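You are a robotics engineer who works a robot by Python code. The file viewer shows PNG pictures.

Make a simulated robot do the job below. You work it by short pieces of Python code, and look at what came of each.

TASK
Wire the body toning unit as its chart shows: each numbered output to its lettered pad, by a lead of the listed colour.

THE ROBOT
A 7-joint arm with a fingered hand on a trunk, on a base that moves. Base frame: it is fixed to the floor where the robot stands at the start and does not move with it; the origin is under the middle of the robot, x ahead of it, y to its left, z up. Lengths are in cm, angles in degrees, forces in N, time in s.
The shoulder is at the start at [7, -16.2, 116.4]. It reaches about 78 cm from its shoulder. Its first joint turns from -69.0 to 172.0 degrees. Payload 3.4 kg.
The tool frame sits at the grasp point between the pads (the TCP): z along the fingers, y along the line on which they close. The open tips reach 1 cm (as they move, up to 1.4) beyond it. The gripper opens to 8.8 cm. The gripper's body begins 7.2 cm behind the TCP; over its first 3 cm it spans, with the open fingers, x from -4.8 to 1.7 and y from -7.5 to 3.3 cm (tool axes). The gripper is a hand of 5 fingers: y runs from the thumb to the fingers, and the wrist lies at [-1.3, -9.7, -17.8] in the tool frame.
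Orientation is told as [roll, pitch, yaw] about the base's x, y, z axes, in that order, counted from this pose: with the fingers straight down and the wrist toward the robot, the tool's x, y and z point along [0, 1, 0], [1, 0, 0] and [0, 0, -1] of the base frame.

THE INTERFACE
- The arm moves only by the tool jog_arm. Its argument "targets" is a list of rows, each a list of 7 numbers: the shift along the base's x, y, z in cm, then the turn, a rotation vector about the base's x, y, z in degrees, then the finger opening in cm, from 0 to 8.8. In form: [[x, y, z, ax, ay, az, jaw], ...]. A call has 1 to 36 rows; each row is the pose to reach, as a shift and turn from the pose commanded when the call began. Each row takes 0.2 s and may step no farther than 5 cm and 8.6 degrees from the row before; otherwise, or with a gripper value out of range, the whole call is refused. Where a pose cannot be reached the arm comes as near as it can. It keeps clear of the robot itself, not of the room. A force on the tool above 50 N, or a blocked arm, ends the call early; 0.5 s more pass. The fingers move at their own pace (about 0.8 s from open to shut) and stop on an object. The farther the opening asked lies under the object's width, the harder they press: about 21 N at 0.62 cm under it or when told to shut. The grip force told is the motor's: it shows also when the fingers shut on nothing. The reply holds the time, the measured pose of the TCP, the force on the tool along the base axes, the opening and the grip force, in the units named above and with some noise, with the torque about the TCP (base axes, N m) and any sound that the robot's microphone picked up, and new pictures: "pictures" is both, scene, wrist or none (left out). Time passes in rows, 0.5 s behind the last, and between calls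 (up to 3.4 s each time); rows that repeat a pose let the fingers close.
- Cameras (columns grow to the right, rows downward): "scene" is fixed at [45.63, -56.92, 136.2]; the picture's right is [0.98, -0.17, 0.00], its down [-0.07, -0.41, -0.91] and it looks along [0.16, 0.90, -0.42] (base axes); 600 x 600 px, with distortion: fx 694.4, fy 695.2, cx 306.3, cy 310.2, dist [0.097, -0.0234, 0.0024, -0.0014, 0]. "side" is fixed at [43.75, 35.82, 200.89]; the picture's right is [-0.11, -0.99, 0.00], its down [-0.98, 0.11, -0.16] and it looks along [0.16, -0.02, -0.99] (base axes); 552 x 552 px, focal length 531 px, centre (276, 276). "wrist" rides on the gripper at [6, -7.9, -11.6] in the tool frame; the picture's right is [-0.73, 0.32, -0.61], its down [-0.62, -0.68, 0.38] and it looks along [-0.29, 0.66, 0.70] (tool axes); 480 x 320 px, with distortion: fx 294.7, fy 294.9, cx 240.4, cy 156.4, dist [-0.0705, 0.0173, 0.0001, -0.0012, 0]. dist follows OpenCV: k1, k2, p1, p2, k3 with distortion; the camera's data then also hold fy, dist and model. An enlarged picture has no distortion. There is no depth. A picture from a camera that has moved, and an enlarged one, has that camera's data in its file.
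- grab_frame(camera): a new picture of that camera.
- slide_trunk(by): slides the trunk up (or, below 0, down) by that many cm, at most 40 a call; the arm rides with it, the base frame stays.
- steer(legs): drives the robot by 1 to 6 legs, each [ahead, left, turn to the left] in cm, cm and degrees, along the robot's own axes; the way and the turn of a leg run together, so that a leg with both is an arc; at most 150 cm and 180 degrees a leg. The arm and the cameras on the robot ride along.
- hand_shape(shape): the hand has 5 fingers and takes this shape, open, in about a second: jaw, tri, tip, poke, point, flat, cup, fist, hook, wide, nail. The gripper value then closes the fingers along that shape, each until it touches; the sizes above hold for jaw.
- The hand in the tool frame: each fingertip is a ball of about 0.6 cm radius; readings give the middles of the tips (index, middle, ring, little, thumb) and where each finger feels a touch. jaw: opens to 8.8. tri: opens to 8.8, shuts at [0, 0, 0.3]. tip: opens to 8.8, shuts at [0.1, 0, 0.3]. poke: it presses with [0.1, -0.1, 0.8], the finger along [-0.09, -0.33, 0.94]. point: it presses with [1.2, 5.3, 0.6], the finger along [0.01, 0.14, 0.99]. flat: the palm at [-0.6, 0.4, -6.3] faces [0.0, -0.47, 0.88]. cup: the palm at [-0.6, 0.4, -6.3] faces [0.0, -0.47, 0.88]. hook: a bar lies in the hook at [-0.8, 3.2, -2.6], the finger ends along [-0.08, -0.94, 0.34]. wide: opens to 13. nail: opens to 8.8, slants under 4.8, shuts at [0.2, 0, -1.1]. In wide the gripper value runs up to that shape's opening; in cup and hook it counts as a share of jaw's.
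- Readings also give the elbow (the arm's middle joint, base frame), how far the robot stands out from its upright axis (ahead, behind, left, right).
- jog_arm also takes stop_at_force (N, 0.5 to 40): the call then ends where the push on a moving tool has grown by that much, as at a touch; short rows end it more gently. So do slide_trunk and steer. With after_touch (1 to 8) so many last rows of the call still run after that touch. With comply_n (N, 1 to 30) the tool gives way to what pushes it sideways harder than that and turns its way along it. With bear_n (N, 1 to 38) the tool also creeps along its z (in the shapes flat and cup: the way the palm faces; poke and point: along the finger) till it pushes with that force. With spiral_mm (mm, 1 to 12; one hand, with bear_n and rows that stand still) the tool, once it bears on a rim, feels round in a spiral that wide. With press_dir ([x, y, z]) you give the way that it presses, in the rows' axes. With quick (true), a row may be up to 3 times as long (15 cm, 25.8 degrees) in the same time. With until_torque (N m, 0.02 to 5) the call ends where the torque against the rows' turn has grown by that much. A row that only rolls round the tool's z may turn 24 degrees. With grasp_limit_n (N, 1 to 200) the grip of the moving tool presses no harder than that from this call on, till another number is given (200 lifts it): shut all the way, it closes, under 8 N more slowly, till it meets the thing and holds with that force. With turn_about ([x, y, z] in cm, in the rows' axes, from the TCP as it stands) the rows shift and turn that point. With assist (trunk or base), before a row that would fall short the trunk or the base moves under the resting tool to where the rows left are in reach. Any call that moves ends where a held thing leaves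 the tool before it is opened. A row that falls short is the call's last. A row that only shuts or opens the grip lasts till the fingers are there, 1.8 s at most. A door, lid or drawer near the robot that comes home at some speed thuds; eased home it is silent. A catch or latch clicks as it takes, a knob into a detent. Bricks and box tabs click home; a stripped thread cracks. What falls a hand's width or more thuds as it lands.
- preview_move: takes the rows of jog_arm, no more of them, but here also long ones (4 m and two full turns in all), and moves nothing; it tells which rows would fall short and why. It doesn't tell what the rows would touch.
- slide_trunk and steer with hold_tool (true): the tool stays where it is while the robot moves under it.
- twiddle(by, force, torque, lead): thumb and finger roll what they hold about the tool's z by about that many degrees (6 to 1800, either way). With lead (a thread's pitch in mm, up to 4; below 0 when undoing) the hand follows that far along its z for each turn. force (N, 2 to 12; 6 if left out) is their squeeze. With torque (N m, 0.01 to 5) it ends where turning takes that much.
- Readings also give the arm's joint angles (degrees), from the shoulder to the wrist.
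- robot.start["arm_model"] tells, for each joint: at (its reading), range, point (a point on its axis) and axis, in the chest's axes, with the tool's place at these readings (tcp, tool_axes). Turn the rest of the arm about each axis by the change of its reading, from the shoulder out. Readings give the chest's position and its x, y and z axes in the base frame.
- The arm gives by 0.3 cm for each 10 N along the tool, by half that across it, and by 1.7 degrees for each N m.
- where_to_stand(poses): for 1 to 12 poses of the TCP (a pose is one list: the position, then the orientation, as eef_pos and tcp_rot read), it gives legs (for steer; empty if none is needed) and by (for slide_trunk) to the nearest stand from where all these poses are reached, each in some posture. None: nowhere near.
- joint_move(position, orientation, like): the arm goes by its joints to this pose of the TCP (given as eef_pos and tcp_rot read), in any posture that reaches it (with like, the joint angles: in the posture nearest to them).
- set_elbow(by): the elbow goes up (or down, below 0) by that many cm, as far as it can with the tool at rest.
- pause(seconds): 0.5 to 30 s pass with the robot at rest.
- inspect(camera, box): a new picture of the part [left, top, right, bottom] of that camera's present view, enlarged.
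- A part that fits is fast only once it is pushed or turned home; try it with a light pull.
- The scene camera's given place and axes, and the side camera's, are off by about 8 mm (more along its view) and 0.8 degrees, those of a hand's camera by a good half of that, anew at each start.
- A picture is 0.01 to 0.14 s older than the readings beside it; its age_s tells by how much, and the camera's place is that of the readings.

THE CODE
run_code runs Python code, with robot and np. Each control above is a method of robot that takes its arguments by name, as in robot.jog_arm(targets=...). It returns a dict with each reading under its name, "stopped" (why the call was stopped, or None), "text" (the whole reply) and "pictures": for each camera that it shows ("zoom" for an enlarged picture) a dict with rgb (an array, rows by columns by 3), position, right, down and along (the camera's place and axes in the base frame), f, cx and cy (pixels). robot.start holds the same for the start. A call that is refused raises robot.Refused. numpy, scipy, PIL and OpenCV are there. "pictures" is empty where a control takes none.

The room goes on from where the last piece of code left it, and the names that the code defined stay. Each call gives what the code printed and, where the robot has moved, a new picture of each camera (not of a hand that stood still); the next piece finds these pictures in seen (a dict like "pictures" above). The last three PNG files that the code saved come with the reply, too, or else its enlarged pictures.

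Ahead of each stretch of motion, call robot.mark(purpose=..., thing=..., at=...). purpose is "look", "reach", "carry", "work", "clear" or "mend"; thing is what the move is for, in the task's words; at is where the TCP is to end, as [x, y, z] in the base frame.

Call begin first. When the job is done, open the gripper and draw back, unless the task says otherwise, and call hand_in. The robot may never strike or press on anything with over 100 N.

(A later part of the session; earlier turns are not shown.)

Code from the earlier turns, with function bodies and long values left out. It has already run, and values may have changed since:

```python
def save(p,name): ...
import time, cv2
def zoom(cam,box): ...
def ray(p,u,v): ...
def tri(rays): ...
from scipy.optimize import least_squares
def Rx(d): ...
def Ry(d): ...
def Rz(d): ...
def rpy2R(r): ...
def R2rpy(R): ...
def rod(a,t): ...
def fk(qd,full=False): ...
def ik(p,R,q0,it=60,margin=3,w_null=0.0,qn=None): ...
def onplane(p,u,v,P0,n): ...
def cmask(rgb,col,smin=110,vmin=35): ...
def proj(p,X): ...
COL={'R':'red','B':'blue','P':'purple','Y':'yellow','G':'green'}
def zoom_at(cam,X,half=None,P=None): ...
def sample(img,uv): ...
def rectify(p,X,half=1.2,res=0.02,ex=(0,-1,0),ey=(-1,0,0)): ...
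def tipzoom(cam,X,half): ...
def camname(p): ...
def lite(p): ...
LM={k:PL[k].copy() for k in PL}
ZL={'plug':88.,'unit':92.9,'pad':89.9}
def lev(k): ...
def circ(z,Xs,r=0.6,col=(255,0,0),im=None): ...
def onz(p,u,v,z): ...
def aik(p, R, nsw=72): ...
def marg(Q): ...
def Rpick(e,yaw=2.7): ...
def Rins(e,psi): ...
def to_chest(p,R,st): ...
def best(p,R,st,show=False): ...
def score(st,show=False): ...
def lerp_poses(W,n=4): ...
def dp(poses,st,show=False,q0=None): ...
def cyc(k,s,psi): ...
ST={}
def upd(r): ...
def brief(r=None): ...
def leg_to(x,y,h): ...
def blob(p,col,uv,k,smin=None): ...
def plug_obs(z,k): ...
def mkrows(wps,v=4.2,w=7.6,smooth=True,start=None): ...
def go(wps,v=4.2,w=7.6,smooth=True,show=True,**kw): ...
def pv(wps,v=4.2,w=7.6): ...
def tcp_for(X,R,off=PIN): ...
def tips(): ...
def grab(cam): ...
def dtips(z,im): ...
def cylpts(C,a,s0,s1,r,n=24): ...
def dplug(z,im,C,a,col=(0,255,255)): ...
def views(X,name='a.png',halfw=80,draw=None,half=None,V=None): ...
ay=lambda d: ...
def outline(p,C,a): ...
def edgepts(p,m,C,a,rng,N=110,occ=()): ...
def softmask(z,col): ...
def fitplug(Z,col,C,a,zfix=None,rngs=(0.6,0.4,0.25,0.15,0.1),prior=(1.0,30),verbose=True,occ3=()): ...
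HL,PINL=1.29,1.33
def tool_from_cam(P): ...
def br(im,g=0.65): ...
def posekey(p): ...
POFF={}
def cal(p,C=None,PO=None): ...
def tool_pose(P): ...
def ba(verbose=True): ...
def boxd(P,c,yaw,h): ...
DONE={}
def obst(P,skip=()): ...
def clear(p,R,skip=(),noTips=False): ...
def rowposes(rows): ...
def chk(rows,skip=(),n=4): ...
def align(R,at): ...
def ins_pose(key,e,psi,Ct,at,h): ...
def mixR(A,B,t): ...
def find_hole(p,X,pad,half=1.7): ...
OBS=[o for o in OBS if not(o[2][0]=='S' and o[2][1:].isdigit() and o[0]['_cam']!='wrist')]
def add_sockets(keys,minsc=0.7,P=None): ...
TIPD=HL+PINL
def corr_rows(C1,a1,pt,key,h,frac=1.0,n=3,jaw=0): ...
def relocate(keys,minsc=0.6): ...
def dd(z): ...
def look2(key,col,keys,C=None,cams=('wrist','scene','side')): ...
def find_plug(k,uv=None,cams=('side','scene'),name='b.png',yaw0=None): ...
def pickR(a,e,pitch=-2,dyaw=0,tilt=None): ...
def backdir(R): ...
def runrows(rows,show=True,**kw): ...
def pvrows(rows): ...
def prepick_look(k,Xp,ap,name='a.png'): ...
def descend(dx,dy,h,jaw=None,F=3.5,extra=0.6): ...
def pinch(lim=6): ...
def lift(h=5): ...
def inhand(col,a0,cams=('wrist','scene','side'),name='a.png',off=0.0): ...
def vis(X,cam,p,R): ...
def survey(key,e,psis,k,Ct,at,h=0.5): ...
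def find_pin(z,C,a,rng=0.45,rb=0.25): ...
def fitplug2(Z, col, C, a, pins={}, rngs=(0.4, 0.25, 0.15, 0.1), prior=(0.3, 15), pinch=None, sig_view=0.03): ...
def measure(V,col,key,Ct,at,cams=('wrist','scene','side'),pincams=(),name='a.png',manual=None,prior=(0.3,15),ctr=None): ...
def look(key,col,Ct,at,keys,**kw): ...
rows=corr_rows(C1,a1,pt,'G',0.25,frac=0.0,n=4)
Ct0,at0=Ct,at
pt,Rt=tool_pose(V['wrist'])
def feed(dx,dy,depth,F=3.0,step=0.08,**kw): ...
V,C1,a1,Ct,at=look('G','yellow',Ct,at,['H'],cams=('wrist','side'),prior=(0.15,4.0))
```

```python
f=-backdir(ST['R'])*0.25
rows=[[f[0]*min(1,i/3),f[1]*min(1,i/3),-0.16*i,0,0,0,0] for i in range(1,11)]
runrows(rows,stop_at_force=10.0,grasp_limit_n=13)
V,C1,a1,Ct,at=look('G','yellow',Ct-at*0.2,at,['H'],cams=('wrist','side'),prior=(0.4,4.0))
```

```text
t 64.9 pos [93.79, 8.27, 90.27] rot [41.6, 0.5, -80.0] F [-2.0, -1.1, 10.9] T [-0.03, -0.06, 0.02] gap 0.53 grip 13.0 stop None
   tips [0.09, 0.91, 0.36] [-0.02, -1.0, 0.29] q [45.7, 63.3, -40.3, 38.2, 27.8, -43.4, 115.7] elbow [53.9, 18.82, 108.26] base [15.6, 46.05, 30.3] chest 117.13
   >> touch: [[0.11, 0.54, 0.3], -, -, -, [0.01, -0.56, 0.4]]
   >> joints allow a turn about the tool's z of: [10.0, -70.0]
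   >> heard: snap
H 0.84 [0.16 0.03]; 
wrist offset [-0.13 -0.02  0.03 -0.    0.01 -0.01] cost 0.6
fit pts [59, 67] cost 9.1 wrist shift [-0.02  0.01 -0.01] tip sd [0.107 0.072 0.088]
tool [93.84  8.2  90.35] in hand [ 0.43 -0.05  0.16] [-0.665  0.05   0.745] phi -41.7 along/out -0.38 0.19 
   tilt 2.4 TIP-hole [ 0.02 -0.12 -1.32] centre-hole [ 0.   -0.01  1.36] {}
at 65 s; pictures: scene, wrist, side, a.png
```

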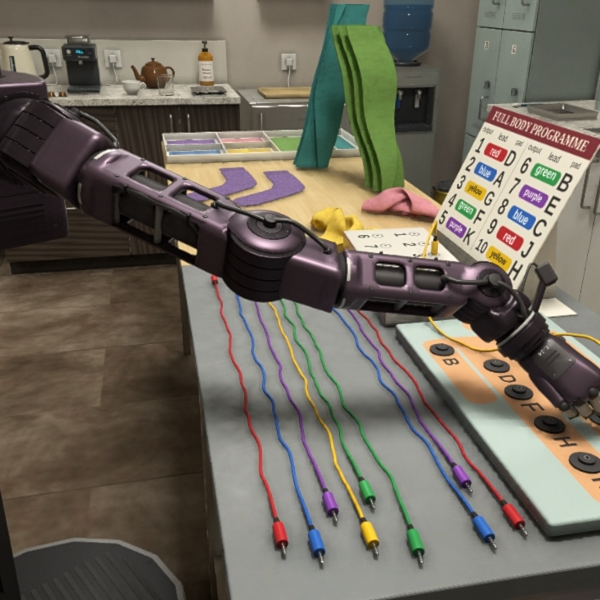

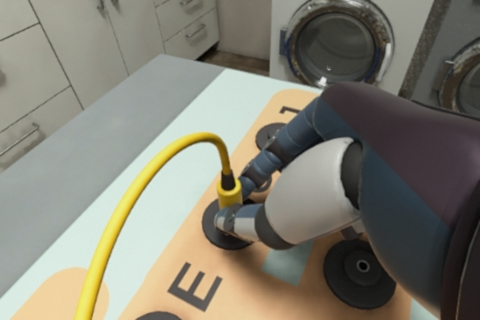

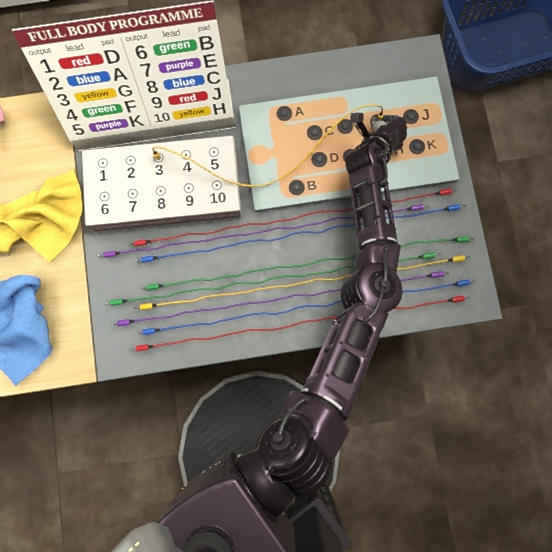

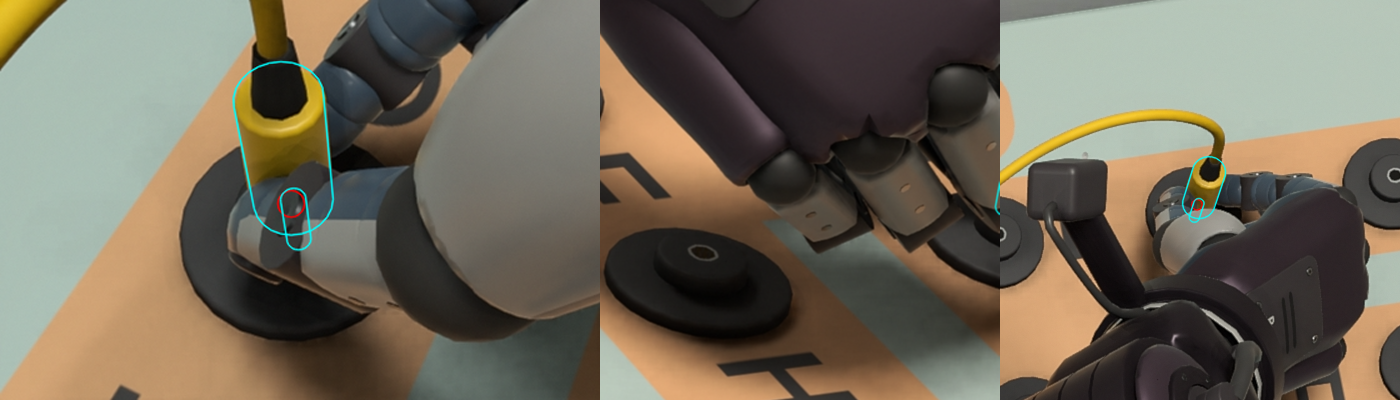

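```python
def pull_test(extra=0.13):
    Fz=ST['r']['ft_force'][2];up=max(0,Fz+0.4)/26+extra
    r=runrows([[0,0,up*0.6,0,0,0,0],[0,0,up,0,0,0,0],[0,0,up,0,0,0,0]],show=False);print('pull: up',round(up,2),'F',r['ft_force'],r.get('mean force'),r.get('heard'),r['stopped']);return r
def retreat(key,what,back=3.5,up=2.5,jaw=2.1):
    b=backdir(ST['R']);robot.mark(purpose='clear',thing=what,at=(ST['p']+b*back+[0,0,up]).round(1).tolist())
    return runrows([[0,0,0,0,0,0,jaw],list(b*back*0.35+[0,0,up*0.25])+[0,0,0,jaw],list(b*back+[0,0,up])+[0,0,0,jaw]],show=False)
def seated(key,col,keys,cams=('wrist','scene','side'),name='a.png'):
    S=LM['S'+key];V=views(S+[0,0,1.3],name=None);relocate(keys)
    C,a,sh=fitplug2({c:V[c] for c in cams},col,S+[0,0,1.35],[0,0,-1],prior=(0.3,5));print('SEATED?',key,'centre-hole',(C-S).round(2),'tilt',np.degrees(np.arccos(-a[2])).round(1))
    views(C,V=V,name=name,draw=lambda z,im:dplug(z,im,C,a));return C,a
pull_test();retreat('G','yellow lead, plug in pad G');brief()
seated('G','yellow',['H','J','K'],cams=('wrist','side'));DONE['G']='Y2'
Cp,ap=find_plug('B2R')
```

```text
pull: up 0.56 F [-3.7, -0.7, 4.3] None None None
t 68.2 pos [90.59, 7.9, 92.73] rot [41.5, 0.4, -79.9] F [0.0, 0.0, -0.7] T [0.0, 0.01, 0.01] gap 2.16 grip 0.1 stop None
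   tips [0.03, 1.71, 0.31] [-0.07, -1.72, 0.32] q [32.5, 75.9, -38.2, 60.4, 32.1, -51.0, 126.7] elbow [50.43, 13.64, 110.54] base [15.6, 46.05, 30.3] chest 117.11
   >> joints allow a turn about the tool's z of: [40.0, -50.0]
H 0.8 [ 0.13 -0.06]; J 0.85 [ 0.07 -0.12]; K 0.18 [-0.94 -0.87]; 
wrist offset [-0.09 -0.03  0.16 -0.02  0.    0.02] cost 1.5
fit pts [96, 103] cost 16.4 wrist shift [-0.01  0.02 -0.01] tip sd [0.061 0.037 0.126]
SEATED? G centre-hole [-0.09  0.08  1.54] tilt 1.6
fit blue [72.99 -5.9  86.78] [ 0.041 -0.998  0.04 ] pts [98, 103] cost/pt 0.74
B2R [72.99 -5.9  86.78] yaw -87.6 was [72.91 -5.94 86.92]
at 68 s; pictures: scene, wrist, side, a.png, b.png
```

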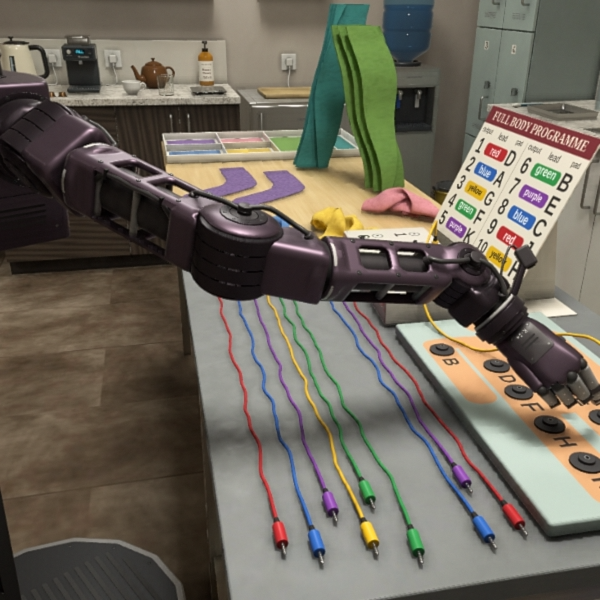

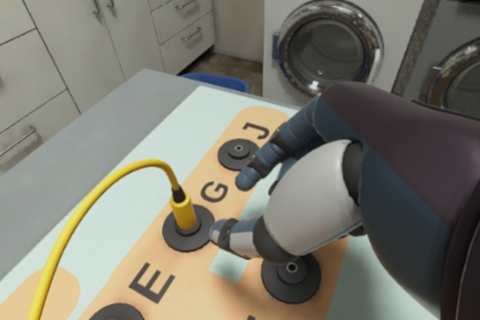

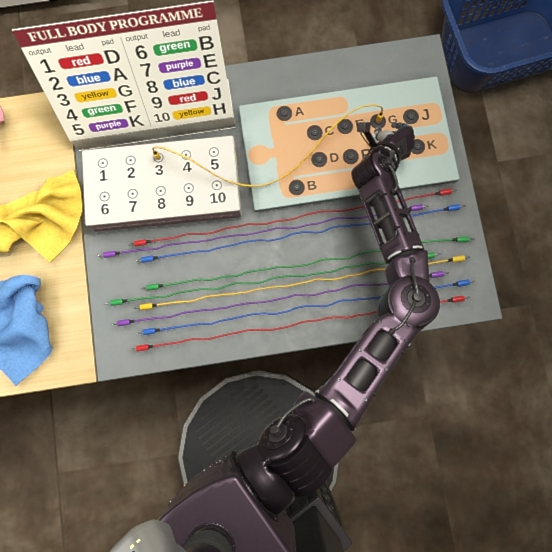

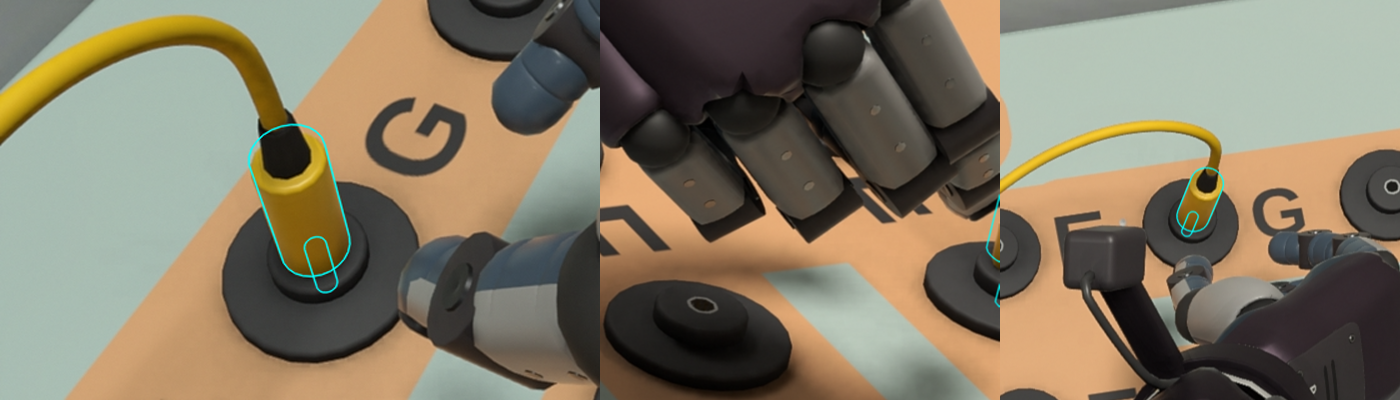

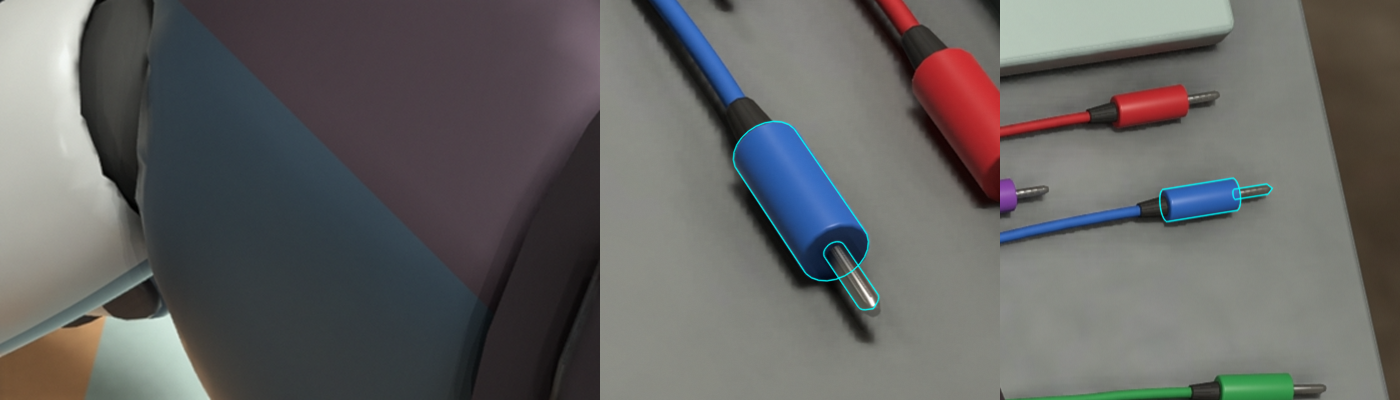

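```python
def pull_test(F=2.5):
    Fz=ST['r']['ft_force'][2];rows=[[0,0,0.12*i,0,0,0,0] for i in range(1,12)]
    r=runrows(rows,show=False,stop_at_force=float(max(Fz,0)+F));print('pull: F',r['ft_force'],'pos',r['eef_pos'],(r['stopped'] or '')[:18],[l for l in r['text'].split('\n') if 'heard' in l]);return r
def seated(key,col,keys,cams=('wrist','scene','side'),name='a.png'):
    S=LM['S'+key];V=views(S+[0,0,1.3],name=None);relocate(keys)
    C,a,sh=fitplug2({c:V[c] for c in cams},col,S+[0,0,1.35],[0,0,-1],prior=(np.array([0.03,0.03,0.4]),4));print('SEATED?',key,'centre-hole',(C-S).round(2),'tilt',np.degrees(np.arccos(-a[2])).round(1))
    views(C,V=V,name=name,draw=lambda z,im:dplug(z,im,C,a));return C,a
seated('G','yellow',['H','J'],cams=('wrist','side'),name=None)
def plan_prepick(k,Cp,ap,via,jaw=2.0,h=2.0,Rp=None,v=4.6):
    e=k[-1];Rp=pickR(ap,e) if Rp is None else Rp;Xp=np.r_[Cp[:2],ZL['plug']];pre=tcp_for(Xp+[0,0,h],Rp)
    wp=[(np.array(p,float),mixR(ST['R'],Rp,t),jaw) for p,t in via]+[(pre-ap*1.0+[0,0,4],Rp,jaw),(pre,Rp,jaw,2.2)]
    rows=mkrows(wp,v=v);c=chk(rows);ok=pvrows(rows) and c>0.5;print('at pick',clear(pre-[0,0,h],Rp,noTips=True)[:3]);return rows,ok,Xp,Rp,pre
def prepick_look(k,Xp,ap,pre,name='a.png'):
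    V=views(Xp,name=None);pt,Rt=tool_from_cam(V['wrist']);pm=(pt+ST['p'])/2;F=np.array(ST['r']['fingertips'])
    d=pre-pm;print('cam tool',pt.round(2),'reading',ST['p'],'to go',d.round(2))
    def dr(z,im):
        q=pt if camname(z)=='wrist' else pm
        circ(z,[q+Rt@F[0]],.57,im=im);circ(z,[q+Rt@F[4]],.68,im=im);return dplug(z,im,Xp,ap)
    views(Xp+[0,0,1],V=V,draw=dr,name=name);return d
ap[2]=0;ap/=np.linalg.norm(ap)
rows,ok,Xp,Rp,pre=plan_prepick('B2R',Cp,ap,[((85,5.5,97),0.15)])
if ok:
    robot.mark(purpose='reach',thing='blue lead, plug for pad A',at=tcp_for(Xp,Rp).round(1).tolist())
    runrows(rows);d=prepick_look('B2R',Xp,ap,pre)
```

```text
H 0.8 [ 0.13 -0.06]; J 0.85 [ 0.08 -0.12]; 
wrist offset [-0.09 -0.03  0.16 -0.02  0.    0.02] cost 1.5
fit pts [97, 103] cost 19.0 wrist shift [-0.01  0.   -0.  ] tip sd [0.032 0.023 0.054]
SEATED? G centre-hole [-0.    0.02  1.34] tilt 1.5
clearance [(1.9, 'table', 'tTip', 18), (3.06, 'board', 'iPIP', 18), (4.35, 'padH', 'tTip', 0), (5.06, 'plugG', 'tTip', 0)]
19 rows ok
at pick [(0.64, 'table', 'tIP'), (2.26, 'board', 'iPIP'), (9.0, 'chart', 'iTip')]
t 72.7 pos [72.96, -5.9, 89.02] rot [-52.3, -2.4, 2.3] F [-0.5, 0.3, 0.3] T [0.0, 0.0, 0.0] gap 2.0 grip 0.1 stop None
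   tips [0.02, 1.62, 0.28] [-0.02, -1.54, 0.24] q [3.5, 102.4, -63.8, 84.0, 7.7, -41.3, 80.7] elbow [46.24, 9.79, 121.46] base [15.6, 46.05, 30.3] chest 117.11
   >> joints allow a turn about the tool's z of: [50.0, -80.0]
cam tool [73.08 -5.92 89.07] reading [72.96 -5.9  89.02] to go [-0.04  0.21  0.1 ]
at 73 s; pictures: scene, wrist, side, a.png
```

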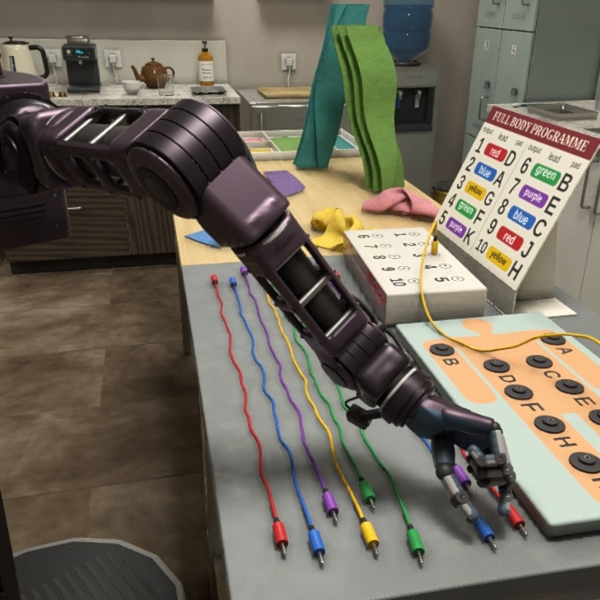

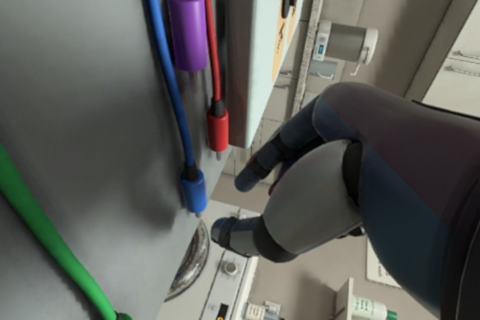

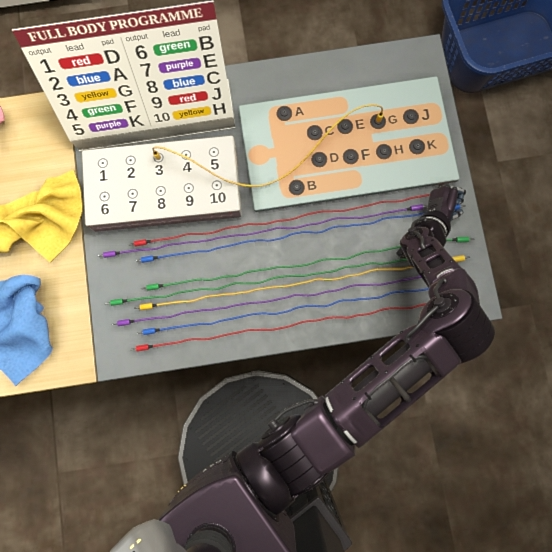

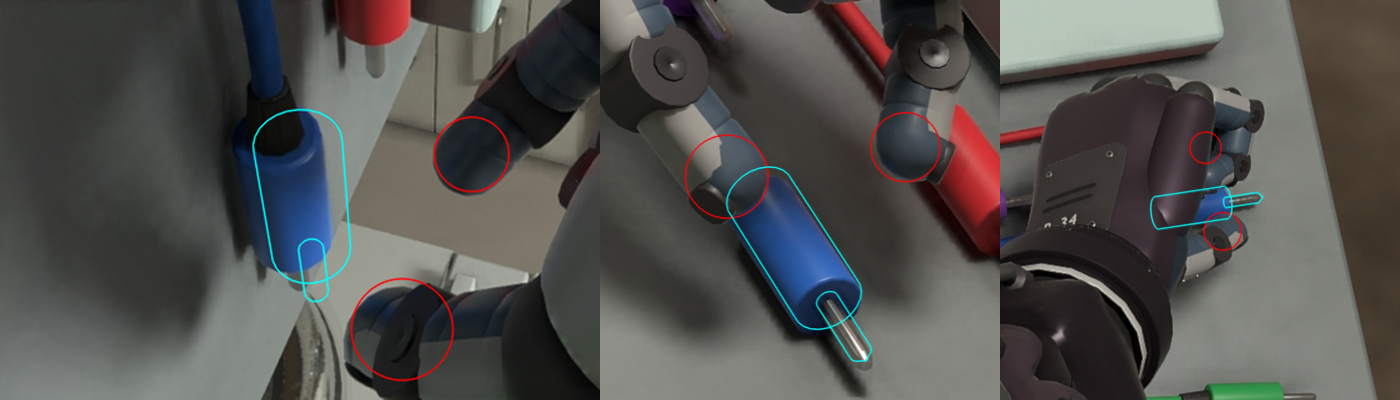

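```python
def grasp(k,d,ap,key,what,h=2.05,lim=6,zt=87.03,F=3.0):
    r=descend(d[0],d[1],h,F=F)
    if r['stopped'] is None or abs(r['eef_pos'][2]-zt)>0.4:
        print('UNEXPECTED touch height');views(ST['p'],draw=dtips);return None
    r=pinch(lim);F_=np.array(r['fingertips']);sp=np.linalg.norm(F_[0]-F_[4])
    if not 1.6<sp<2.5:
        print('UNEXPECTED span',sp);views(ST['p'],draw=dtips);return None
    robot.mark(purpose='carry',thing=what,at=(LM['S'+key]+[0,0,1.6]).round(1).tolist())
    lift(4);return inhand(COL[k[0]],ap)
o=grasp('B2R',d,ap,'A','blue lead, plug for pad A')
if o:
    Ct,at=o;survey('A','R',range(-90,1,10),'B2R',Ct,at)
```

```text
t 76.4 pos [72.9, -5.66, 86.89] rot [-52.3, -2.4, 2.3] F [-0.8, 0.1, 3.3] T [-0.03, 0.05, 0.0] gap 1.9 grip 0.0 stop stopped in row 14: the force on the tool changed by as much as was asked; the commanded pose now lies on the row's line, as far along as the tool got
   tips [0.02, 1.62, 0.28] [-0.09, -1.6, 0.34] q [3.6, 98.7, -63.7, 82.0, 5.8, -42.6, 81.1] elbow [46.27, 9.55, 119.13] base [15.6, 46.05, 30.3] chest 117.17
   >> touch: [-, -, -, -, [0.16, -1.92, 0.96]]
   >> joints allow a turn about the tool's z of: [50.0, -70.0]
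   >> stopped in row 14: the force on the tool changed by as much as was asked; the commanded pose now lies on the row's line, as far along as the tool got
t 77.9 pos [72.81, -5.66, 86.77] rot [-52.3, -2.4, 2.3] F [0.9, -0.7, 3.4] T [-0.01, -0.04, 0.0] gap 0.55 grip 6.1 stop None
   tips [-0.03, 1.07, 0.35] [-0.17, -0.92, 0.35] q [3.6, 98.6, -63.8, 81.8, 5.5, -42.6, 81.4] elbow [46.27, 9.55, 119.13] base [15.6, 46.05, 30.3] chest 117.17
   >> mean force: [-0.09, 0.1, 2.68]
   >> touch: [[0.14, 0.8, 0.53], -, -, -, [-0.13, -0.53, 0.49]]
   >> joints allow a turn about the tool's z of: [50.0, -70.0]
t 79.5 pos [72.84, -5.75, 90.59] rot [-52.2, -2.3, 2.2] F [0.3, -0.2, 0.2] T [-0.02, 0.02, 0.0] gap 0.64 grip 3.0 stop None
   tips [0.07, 1.16, 0.47] [-0.02, -0.93, 0.33] q [3.9, 105.1, -64.0, 86.6, 9.0, -41.4, 80.4] elbow [45.67, 10.06, 122.84] base [15.6, 46.05, 30.3] chest 117.17
   >> touch: [[0.04, 0.74, 0.28], -, -, -, [-0.07, -0.53, 0.31]]
   >> joints allow a turn about the tool's z of: [50.0, -90.0]
fit blue [73.01 -5.97 90.6 ] [ 0.04  -0.996  0.082] pts [48, 79, 42] cost/pt 0.93
in hand [-0.09  0.07  0.32] [-0.674  0.002  0.738] phi -42.4 along 0.02 out -0.14 span 2.1
-90 margin -99 scene tip/base 1.51 0.44 side tip/top -0.61 0.86 [(1.13, 'chart', 'cam'), (2.01, 'board', 'lPIP')]
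-80 margin 10 scene tip/base 1.12 0.29 side tip/top -0.69 0.86 [(2.01, 'board', 'lPIP'), (2.76, 'chart', 'cam')]
-70 margin 11 scene tip/base 0.63 -0.17 side tip/top -0.61 0.86 [(2.01, 'board', 'lPIP'), (2.37, 'padC', 'lPIP')]
-60 margin 23 scene tip/base 0.51 -0.53 side tip/top -0.42 0.86 [(2.01, 'board', 'lPIP'), (2.01, 'padC', 'lPIP')]
-50 margin 27 scene tip/base -0.06 -0.29 side tip/top -0.25 0.86 [(2.01, 'board', 'lPIP'), (2.03, 'padC', 'lPIP')]
-40 margin 28 scene tip/base 0.01 -0.24 side tip/top -0.51 0.86 [(2.01, 'board', 'lPIP'), (2.4, 'padC', 'lPIP')]
-30 margin -99 scene tip/base 0.25 -0.41 side tip/top -0.8 0.75 [(2.01, 'board', 'lPIP'), (2.61, 'padC', 'lDIP')]
-20 margin -99 scene tip/base 0.66 -0.01 side tip/top -0.62 0.86 [(2.01, 'board', 'lPIP'), (3.01, 'padC', 'lDIP')]
-10 margin -99 scene tip/base 1.42 0.84 side tip/top -0.47 0.86 [(2.01, 'board', 'lPIP'), (3.63, 'padC', 'lDIP')]
0 margin -99 scene tip/base 1.85 0.83 side tip/top -0.39 0.86 [(2.01, 'board', 'lPIP'), (3.96, 'table', 'lPIP')]
at 80 s; pictures: scene, wrist, side, a.png
```

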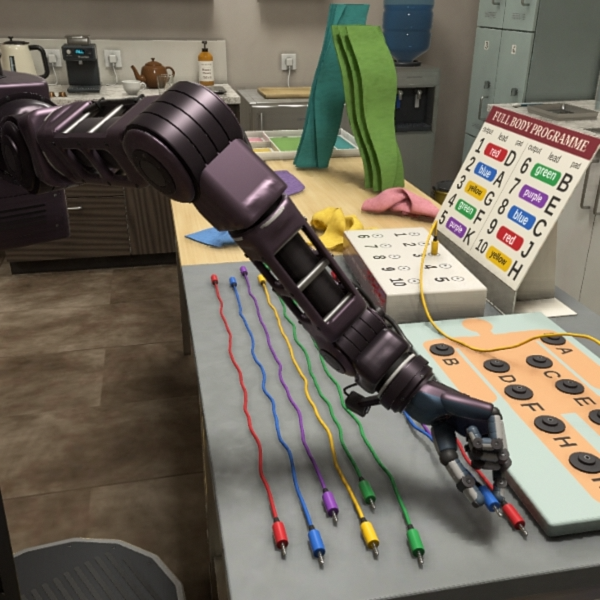

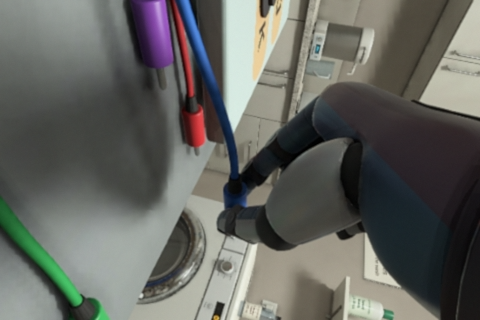

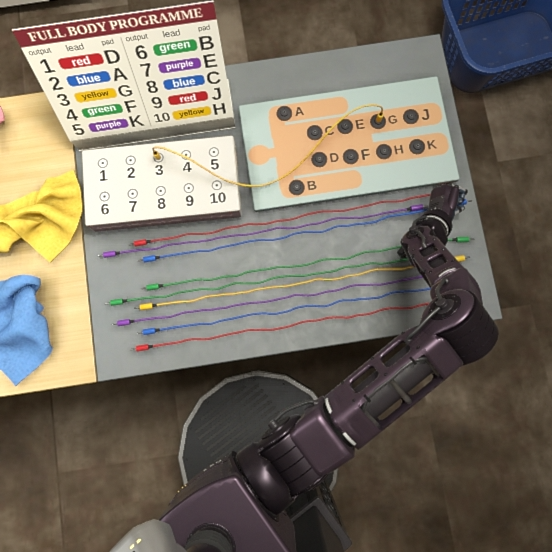

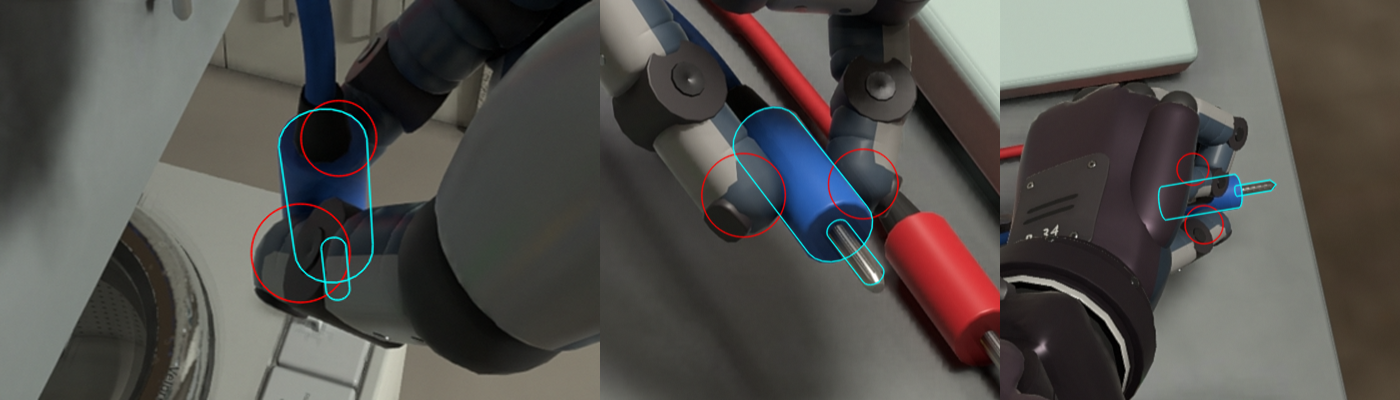

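```python
def carry(key,e,psi,Ct,at,via,h=0.9,off=(0,0),v=3.6,w=7,minc=0.5):
    ph,Rh=ins_pose(key,e,psi,Ct,at,h);ph=ph+[off[0],off[1],0];b=backdir(Rh)
    wp=[(np.array(p,float),mixR(ST['R'],Rh,t),0) for p,t in via]+[(ph+b*1.5+[0,0,3.5],mixR(ST['R'],Rh,0.96),0),(ph,Rh,0,1.6)]
    rows=mkrows(wp,v=v,w=w);c=chk(rows,skip=(key,))
    if c>minc and pvrows(rows):runrows(rows);return True
    print('NOT MOVED');return False
if carry('A','R',-62,Ct,at,[((76,0,97),0.2),((90,21,100),0.75)]):
    V,C1,a1,Ct,at=look('A','blue',Ct,at,['A','C','E','D'],pincams=('scene',))
```

```text
clearance [(3.9, 'padC', 'lPIP', 18), (4.02, 'board', 'tTip', 18), (5.23, 'table', 'tTip', 0), (5.69, 'chart', 'cam', 18)]
19 rows ok
t 84.9 pos [98.48, 29.09, 92.96] rot [42.4, -0.2, -61.8] F [1.4, -1.2, 0.1] T [0.02, 0.0, -0.01] gap 0.57 grip 2.7 stop None
   tips [0.09, 1.03, 0.42] [-0.02, -0.93, 0.33] q [48.0, 42.9, -14.2, 50.2, 6.3, -54.5, 97.8] elbow [56.3, 27.74, 103.52] base [15.6, 46.05, 30.3] chest 117.01
   >> touch: [[0.13, 0.73, 0.44], -, -, -, [-0.02, -0.6, 0.3]]
   >> joints allow a turn about the tool's z of: [30.0, -80.0]
A 0.37 [ 0.04 -0.05]; C 0.33 [ 0.25 -0.93]; E 0.18 [ 0.03 -0.49]; 
no landmarks
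fit pts [43, 14, 50] cost 8.0 wrist shift [ 0.01  0.05 -0.02] tip sd [0.062 0.07  0.033]
fit pts [42, 14, 50] cost 9.5 wrist shift [ 0.01  0.06 -0.02] tip sd [0.029 0.048 0.024]
tool [98.57 29.06 93.07] in hand [ 0.08 -0.    0.2 ] [-0.644  0.049  0.763] phi -40.2 along/out -0.16 -0.08 
   tilt 3.7 TIP-hole [0.27 0.01 1.14] centre-hole [0.11 0.08 3.82] {'scene': 3.72}
at 85 s; pictures: scene, wrist, side, a.png
```

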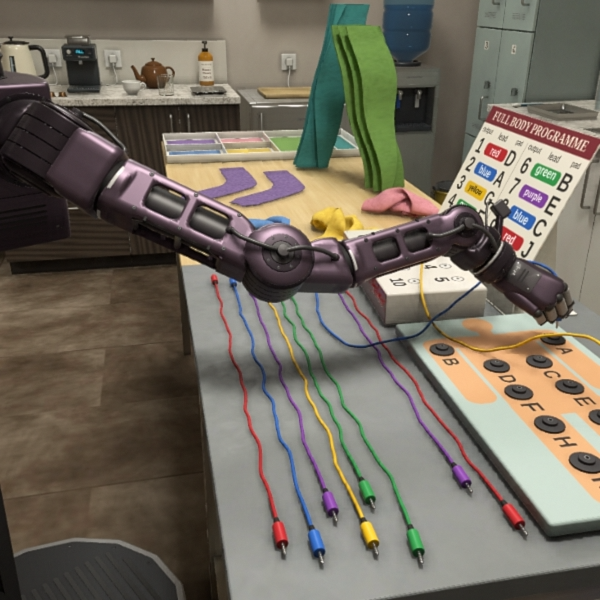

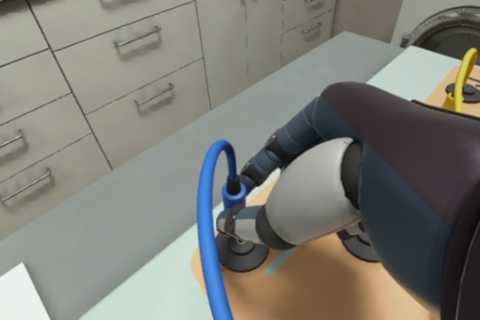

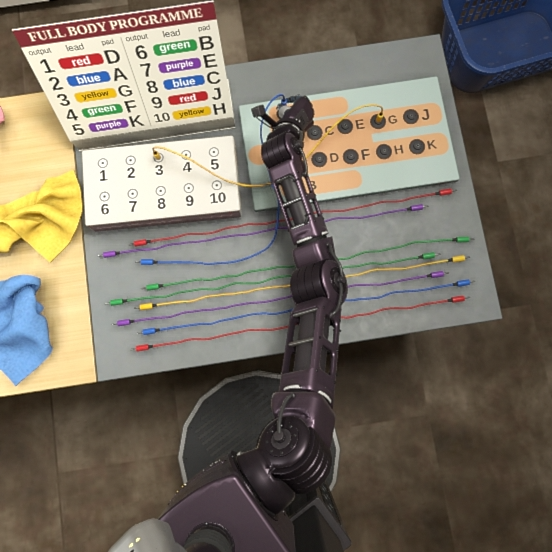

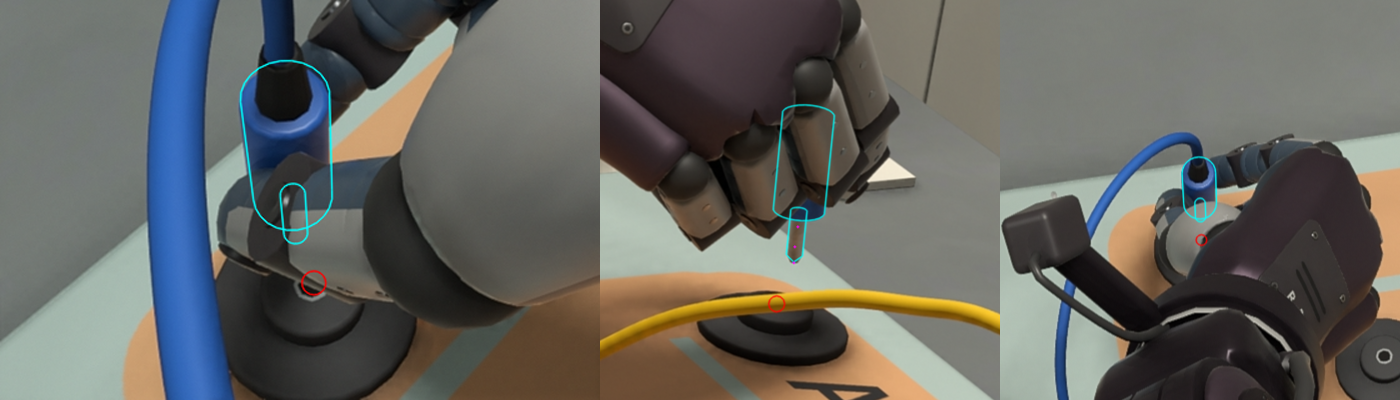

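```python
_fp2=fitplug2
SV={'s':0.03}
def fitplug2(*a,**k):
    k.setdefault('sig_view',SV['s']);return _fp2(*a,**k)
_rel=relocate
def relocate(keys,minsc=0.6):
    n0=len(OBS);_rel(keys,minsc);n=len(OBS)-n0;SV['s']=[0.13,0.07,0.035][min(n,2)]
    if n==0:
        P=grab('wrist');POFF[posekey(P)]=np.r_[(ST['p']-tool_from_cam(P)[0])/2,0,0,0];SV['s']=0.09
V,C1,a1,Ct,at=look('A','blue',Ct,at,['A'],pincams=('scene',),name=None)
def settle(key,C1,a1,V,h=0.22,frac=0.0,n=3):
    pt,Rt=tool_pose(V['wrist']);rows=corr_rows(C1,a1,pt,key,h,frac=frac,n=n);rows.append(rows[-1]);return runrows(rows)
settle('A',C1,a1,V)
V,C1,a1,Ct,at=look('A','blue',Ct,at,[],pincams=('scene',),prior=(0.15,3))
```

```text
A 0.37 [ 0.04 -0.05]; 
no landmarks
fit pts [44, 14, 50] cost 6.7 wrist shift [-0.04  0.1  -0.08] tip sd [0.061 0.065 0.027]
fit pts [42, 14, 48] cost 6.6 wrist shift [-0.05  0.11 -0.08] tip sd [0.029 0.047 0.02 ]
tool [98.52 29.08 93.01] in hand [ 0.07 -0.04  0.18] [-0.645  0.057  0.762] phi -40.3 along/out -0.18 -0.1 
   tilt 4.0 TIP-hole [ 0.26 -0.03  1.16] centre-hole [0.1  0.07 3.84] {'scene': 3.82}
t 85.9 pos [98.16, 28.96, 92.33] rot [42.4, -0.2, -61.8] F [-0.1, -0.3, 0.6] T [0.02, 0.05, 0.03] gap 0.57 grip 3.5 stop None
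   tips [0.09, 1.03, 0.42] [-0.02, -0.93, 0.33] q [46.8, 42.8, -13.9, 50.5, 6.0, -53.9, 98.4] elbow [56.22, 27.55, 103.22] base [15.6, 46.05, 30.3] chest 117.01
   >> touch: [[0.09, 0.66, 0.38], -, -, -, [-0.04, -0.6, 0.26]]
   >> joints allow a turn about the tool's z of: [30.0, -80.0]

no landmarks
fit pts [44, 13, 51] cost 7.0 wrist shift [-0.09  0.01 -0.06] tip sd [0.059 0.065 0.025]
fit pts [42, 14, 48] cost 7.0 wrist shift [-0.09  0.01 -0.06] tip sd [0.03 0.05 0.02]
tool [98.23 29.01 92.33] in hand [0.05 0.   0.23] [-0.648  0.058  0.759] phi -40.5 along/out -0.12 -0.08 
   tilt 4.1 TIP-hole [ 0.04 -0.03  0.41] centre-hole [-0.12  0.08  3.09] {'scene': 6.04}
at 86 s; pictures: scene, wrist, side, a.png
```

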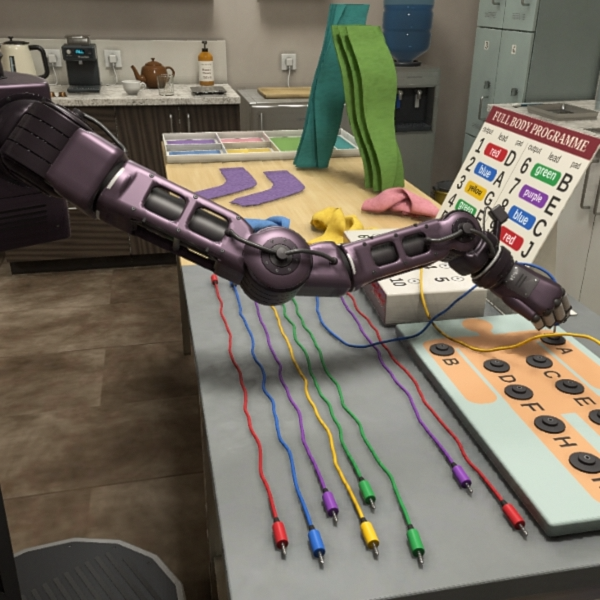

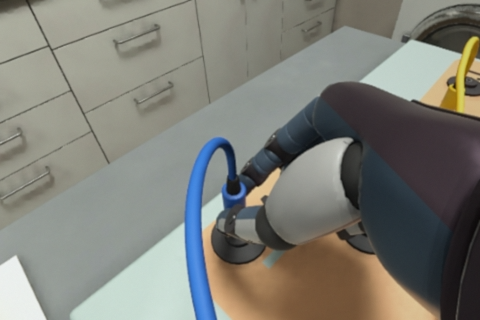

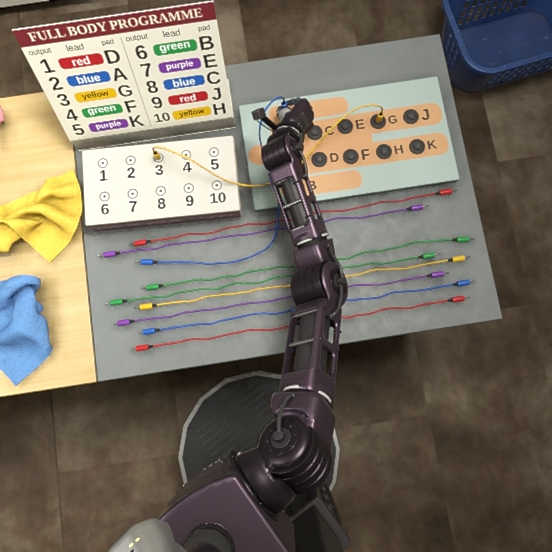

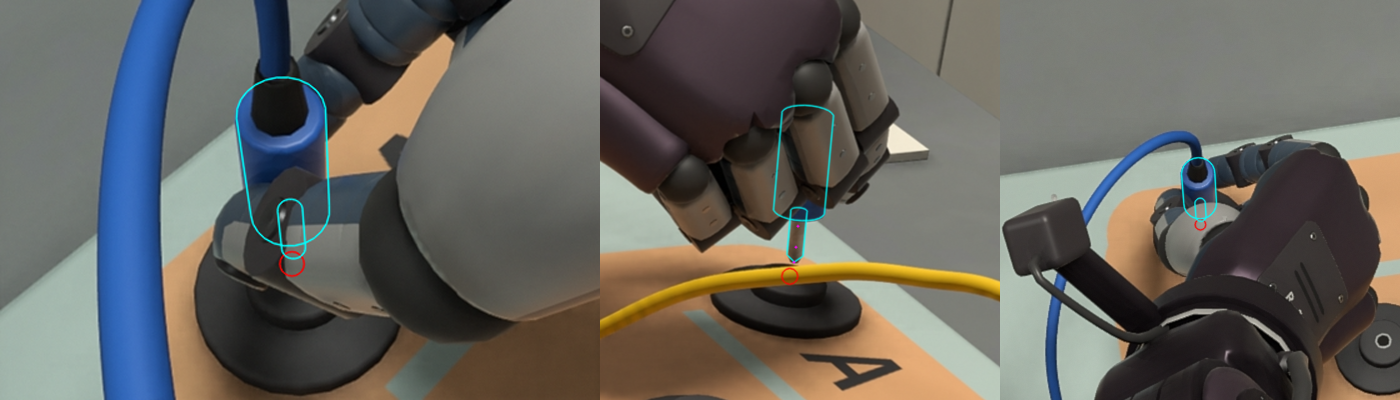

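```python
def enter(key,col,what,C1,a1,Ct,at,keys,aim=(0,0),depth=0.65,**kw):
    d=C1+a1*TIPD-LM['S'+key];robot.mark(purpose='work',thing=what,at=(ST['p']-d+[0,0,-1.4]).round(1).tolist())
    feed(aim[0]-d[0],aim[1]-d[1],d[2]+depth)
    kw.setdefault('prior',(0.2,4));return look(key,col,Ct,at,keys,**kw)
def push(key,C1,a1,Ct,at,lim=13,F=10.0):
    S=LM['S'+key];Fi=np.array(ST['r']['fingertips']);M=(Fi[0]+Fi[4])/2;n=np.cross([0,1,0],at);n*=np.sign(n[2]);out=float(np.clip((Ct-M)@n,-0.25,0.3))
    f=S-C1+ST['R']@n*out*1.2;D=C1[2]-S[2]-1.33+0.7;N=int(np.ceil(D/0.16));print('lean',f[:2].round(2),'depth',round(D,2))
    r=runrows([[f[0]*min(1,i/3),f[1]*min(1,i/3),-D*i/N,0,0,0,0] for i in range(1,N+1)],stop_at_force=F,grasp_limit_n=lim)
    return 'snap' in r['text']
def entered(key,C1,a1):
    d=C1+a1*TIPD-LM['S'+key];return d[2]<-0.25 and np.hypot(*d[:2])<0.2
V,C1,a1,Ct,at=enter('A','blue','blue lead, plug into pad A',C1,a1,Ct,at,[])
if entered('A',C1,a1):
    sn=push('A',C1,a1,Ct,at);print('snap',sn)
    V,C1,a1,Ct,at=look('A','blue',Ct-at*0.2,at,[],prior=(0.4,4),name='b.png')
```

```text
t 89.3 pos [98.16, 29.09, 91.43] rot [42.4, -0.2, -61.8] F [-0.2, -0.1, 2.1] T [0.02, 0.0, 0.01] gap 0.4 grip 3.9 stop stopped in row 15: the force on the tool changed by as much as was asked; the commanded pose now lies on the row's line, as far along as the tool got
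   tips [0.08, 0.93, 0.36] [-0.14, -1.13, 0.24] q [46.3, 42.3, -13.8, 49.7, 5.5, -52.8, 99.0] elbow [56.15, 27.63, 103.24] base [15.6, 46.05, 30.3] chest 117.01
   >> touch: [[0.13, 0.6, 0.33], -, -, -, [-0.09, -0.59, 0.33]]
   >> joints allow a turn about the tool's z of: [30.0, -80.0]
   >> stopped in row 15: the force on the tool changed by as much as was asked; the commanded pose now lies on the row's line, as far along as the tool got

no landmarks
fit pts [45, 13, 53] cost 8.4 wrist shift [-0.07  0.06 -0.07] tip sd [0.075 0.074 0.029]
tool [98.18 29.05 91.51] in hand [ 0.04 -0.12  0.17] [-0.676  0.078  0.733] phi -42.7 along/out -0.15 -0.04 
   tilt 4.7 TIP-hole [-0.2  -0.05 -0.36] centre-hole [-0.29  0.15  2.32] {}
at 89 s; pictures: scene, wrist, side, a.png
```

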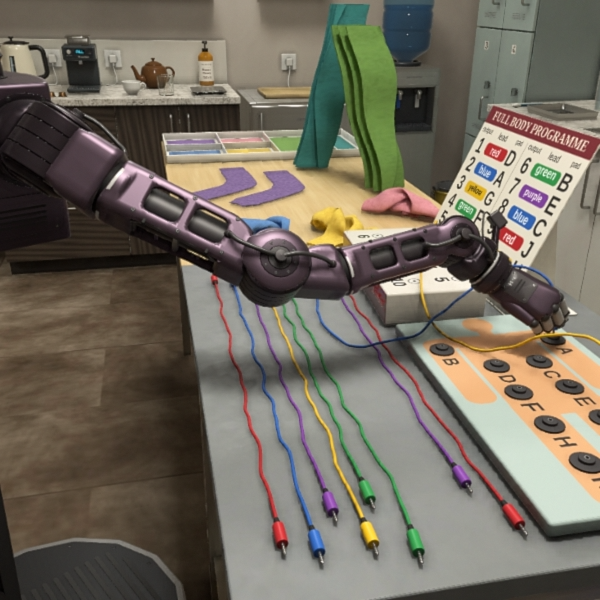

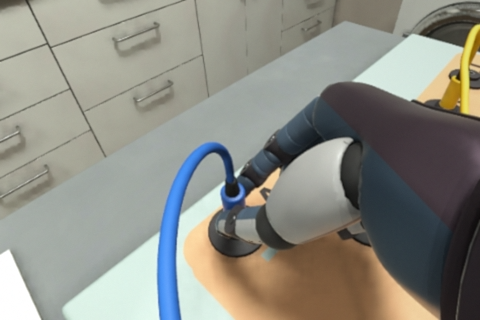

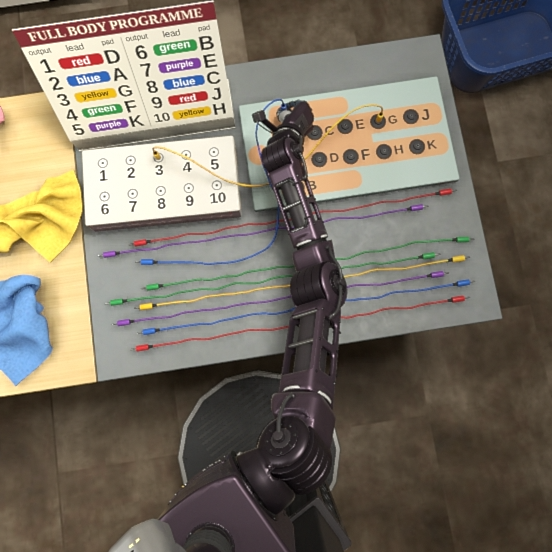

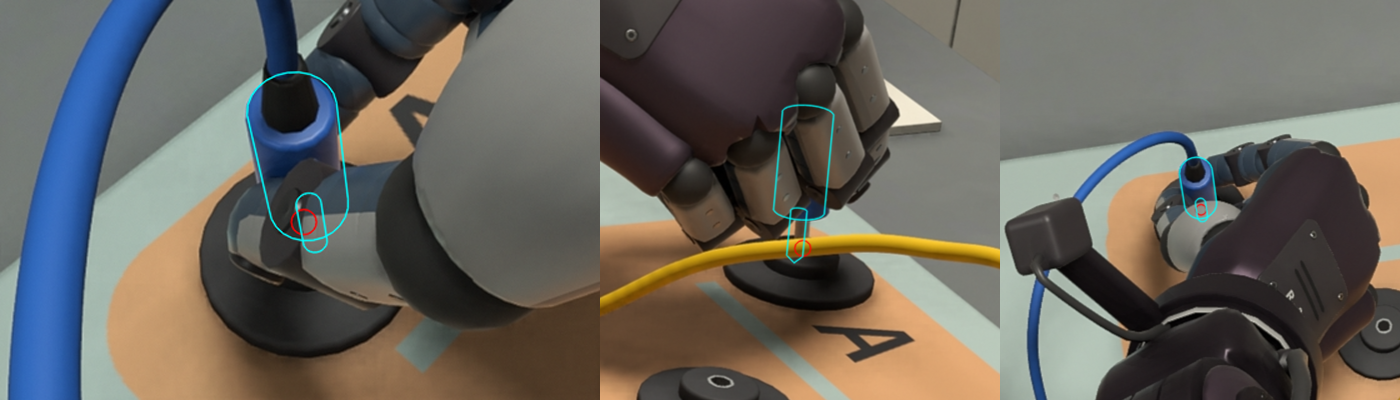

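```python
def entered(key,C1,a1):
    d=C1+a1*TIPD-LM['S'+key];return d[2]<-0.25 and np.hypot(*d[:2])<0.3
def snapC(key,C1,a1):
    d=C1+a1*TIPD-LM['S'+key];return C1-np.r_[d[:2],0]*0.4
sn=push('A',snapC('A',C1,a1),a1,Ct,at);print('snap',sn)
V,C1,a1,Ct,at=look('A','blue',Ct-at*0.2,at,[],prior=(0.4,4))
```

```text
lean [ 0.18 -0.19] depth 1.69
t 91.8 pos [98.3, 28.91, 90.3] rot [42.8, 0.0, -61.7] F [-1.1, 0.5, 9.0] T [-0.01, -0.02, 0.0] gap 0.36 grip 12.9 stop None
   tips [0.08, 0.93, 0.36] [0.05, -0.96, 0.37] q [46.9, 41.5, -13.8, 45.7, 5.1, -49.3, 98.8] elbow [56.08, 28.46, 103.0] base [15.6, 46.05, 30.3] chest 117.1
   >> touch: [[0.07, 0.65, 0.41], -, -, -, [0.12, -0.63, 0.28]]
   >> joints allow a turn about the tool's z of: [20.0, -70.0]
   >> heard: snap
snap True

no landmarks
fit pts [43, 0, 50] cost 6.6 wrist shift [-0.03  0.05 -0.03] tip sd [0.201 0.091 0.166]
tool [98.37 28.87 90.31] in hand [0.17 0.03 0.16] [-0.677  0.034  0.735] phi -42.7 along/out -0.22 -0.06 
   tilt 2.0 TIP-hole [ 0.05 -0.19 -1.51] centre-hole [ 0.01 -0.11  1.18] {}
at 92 s; pictures: scene, wrist, side, a.png
```

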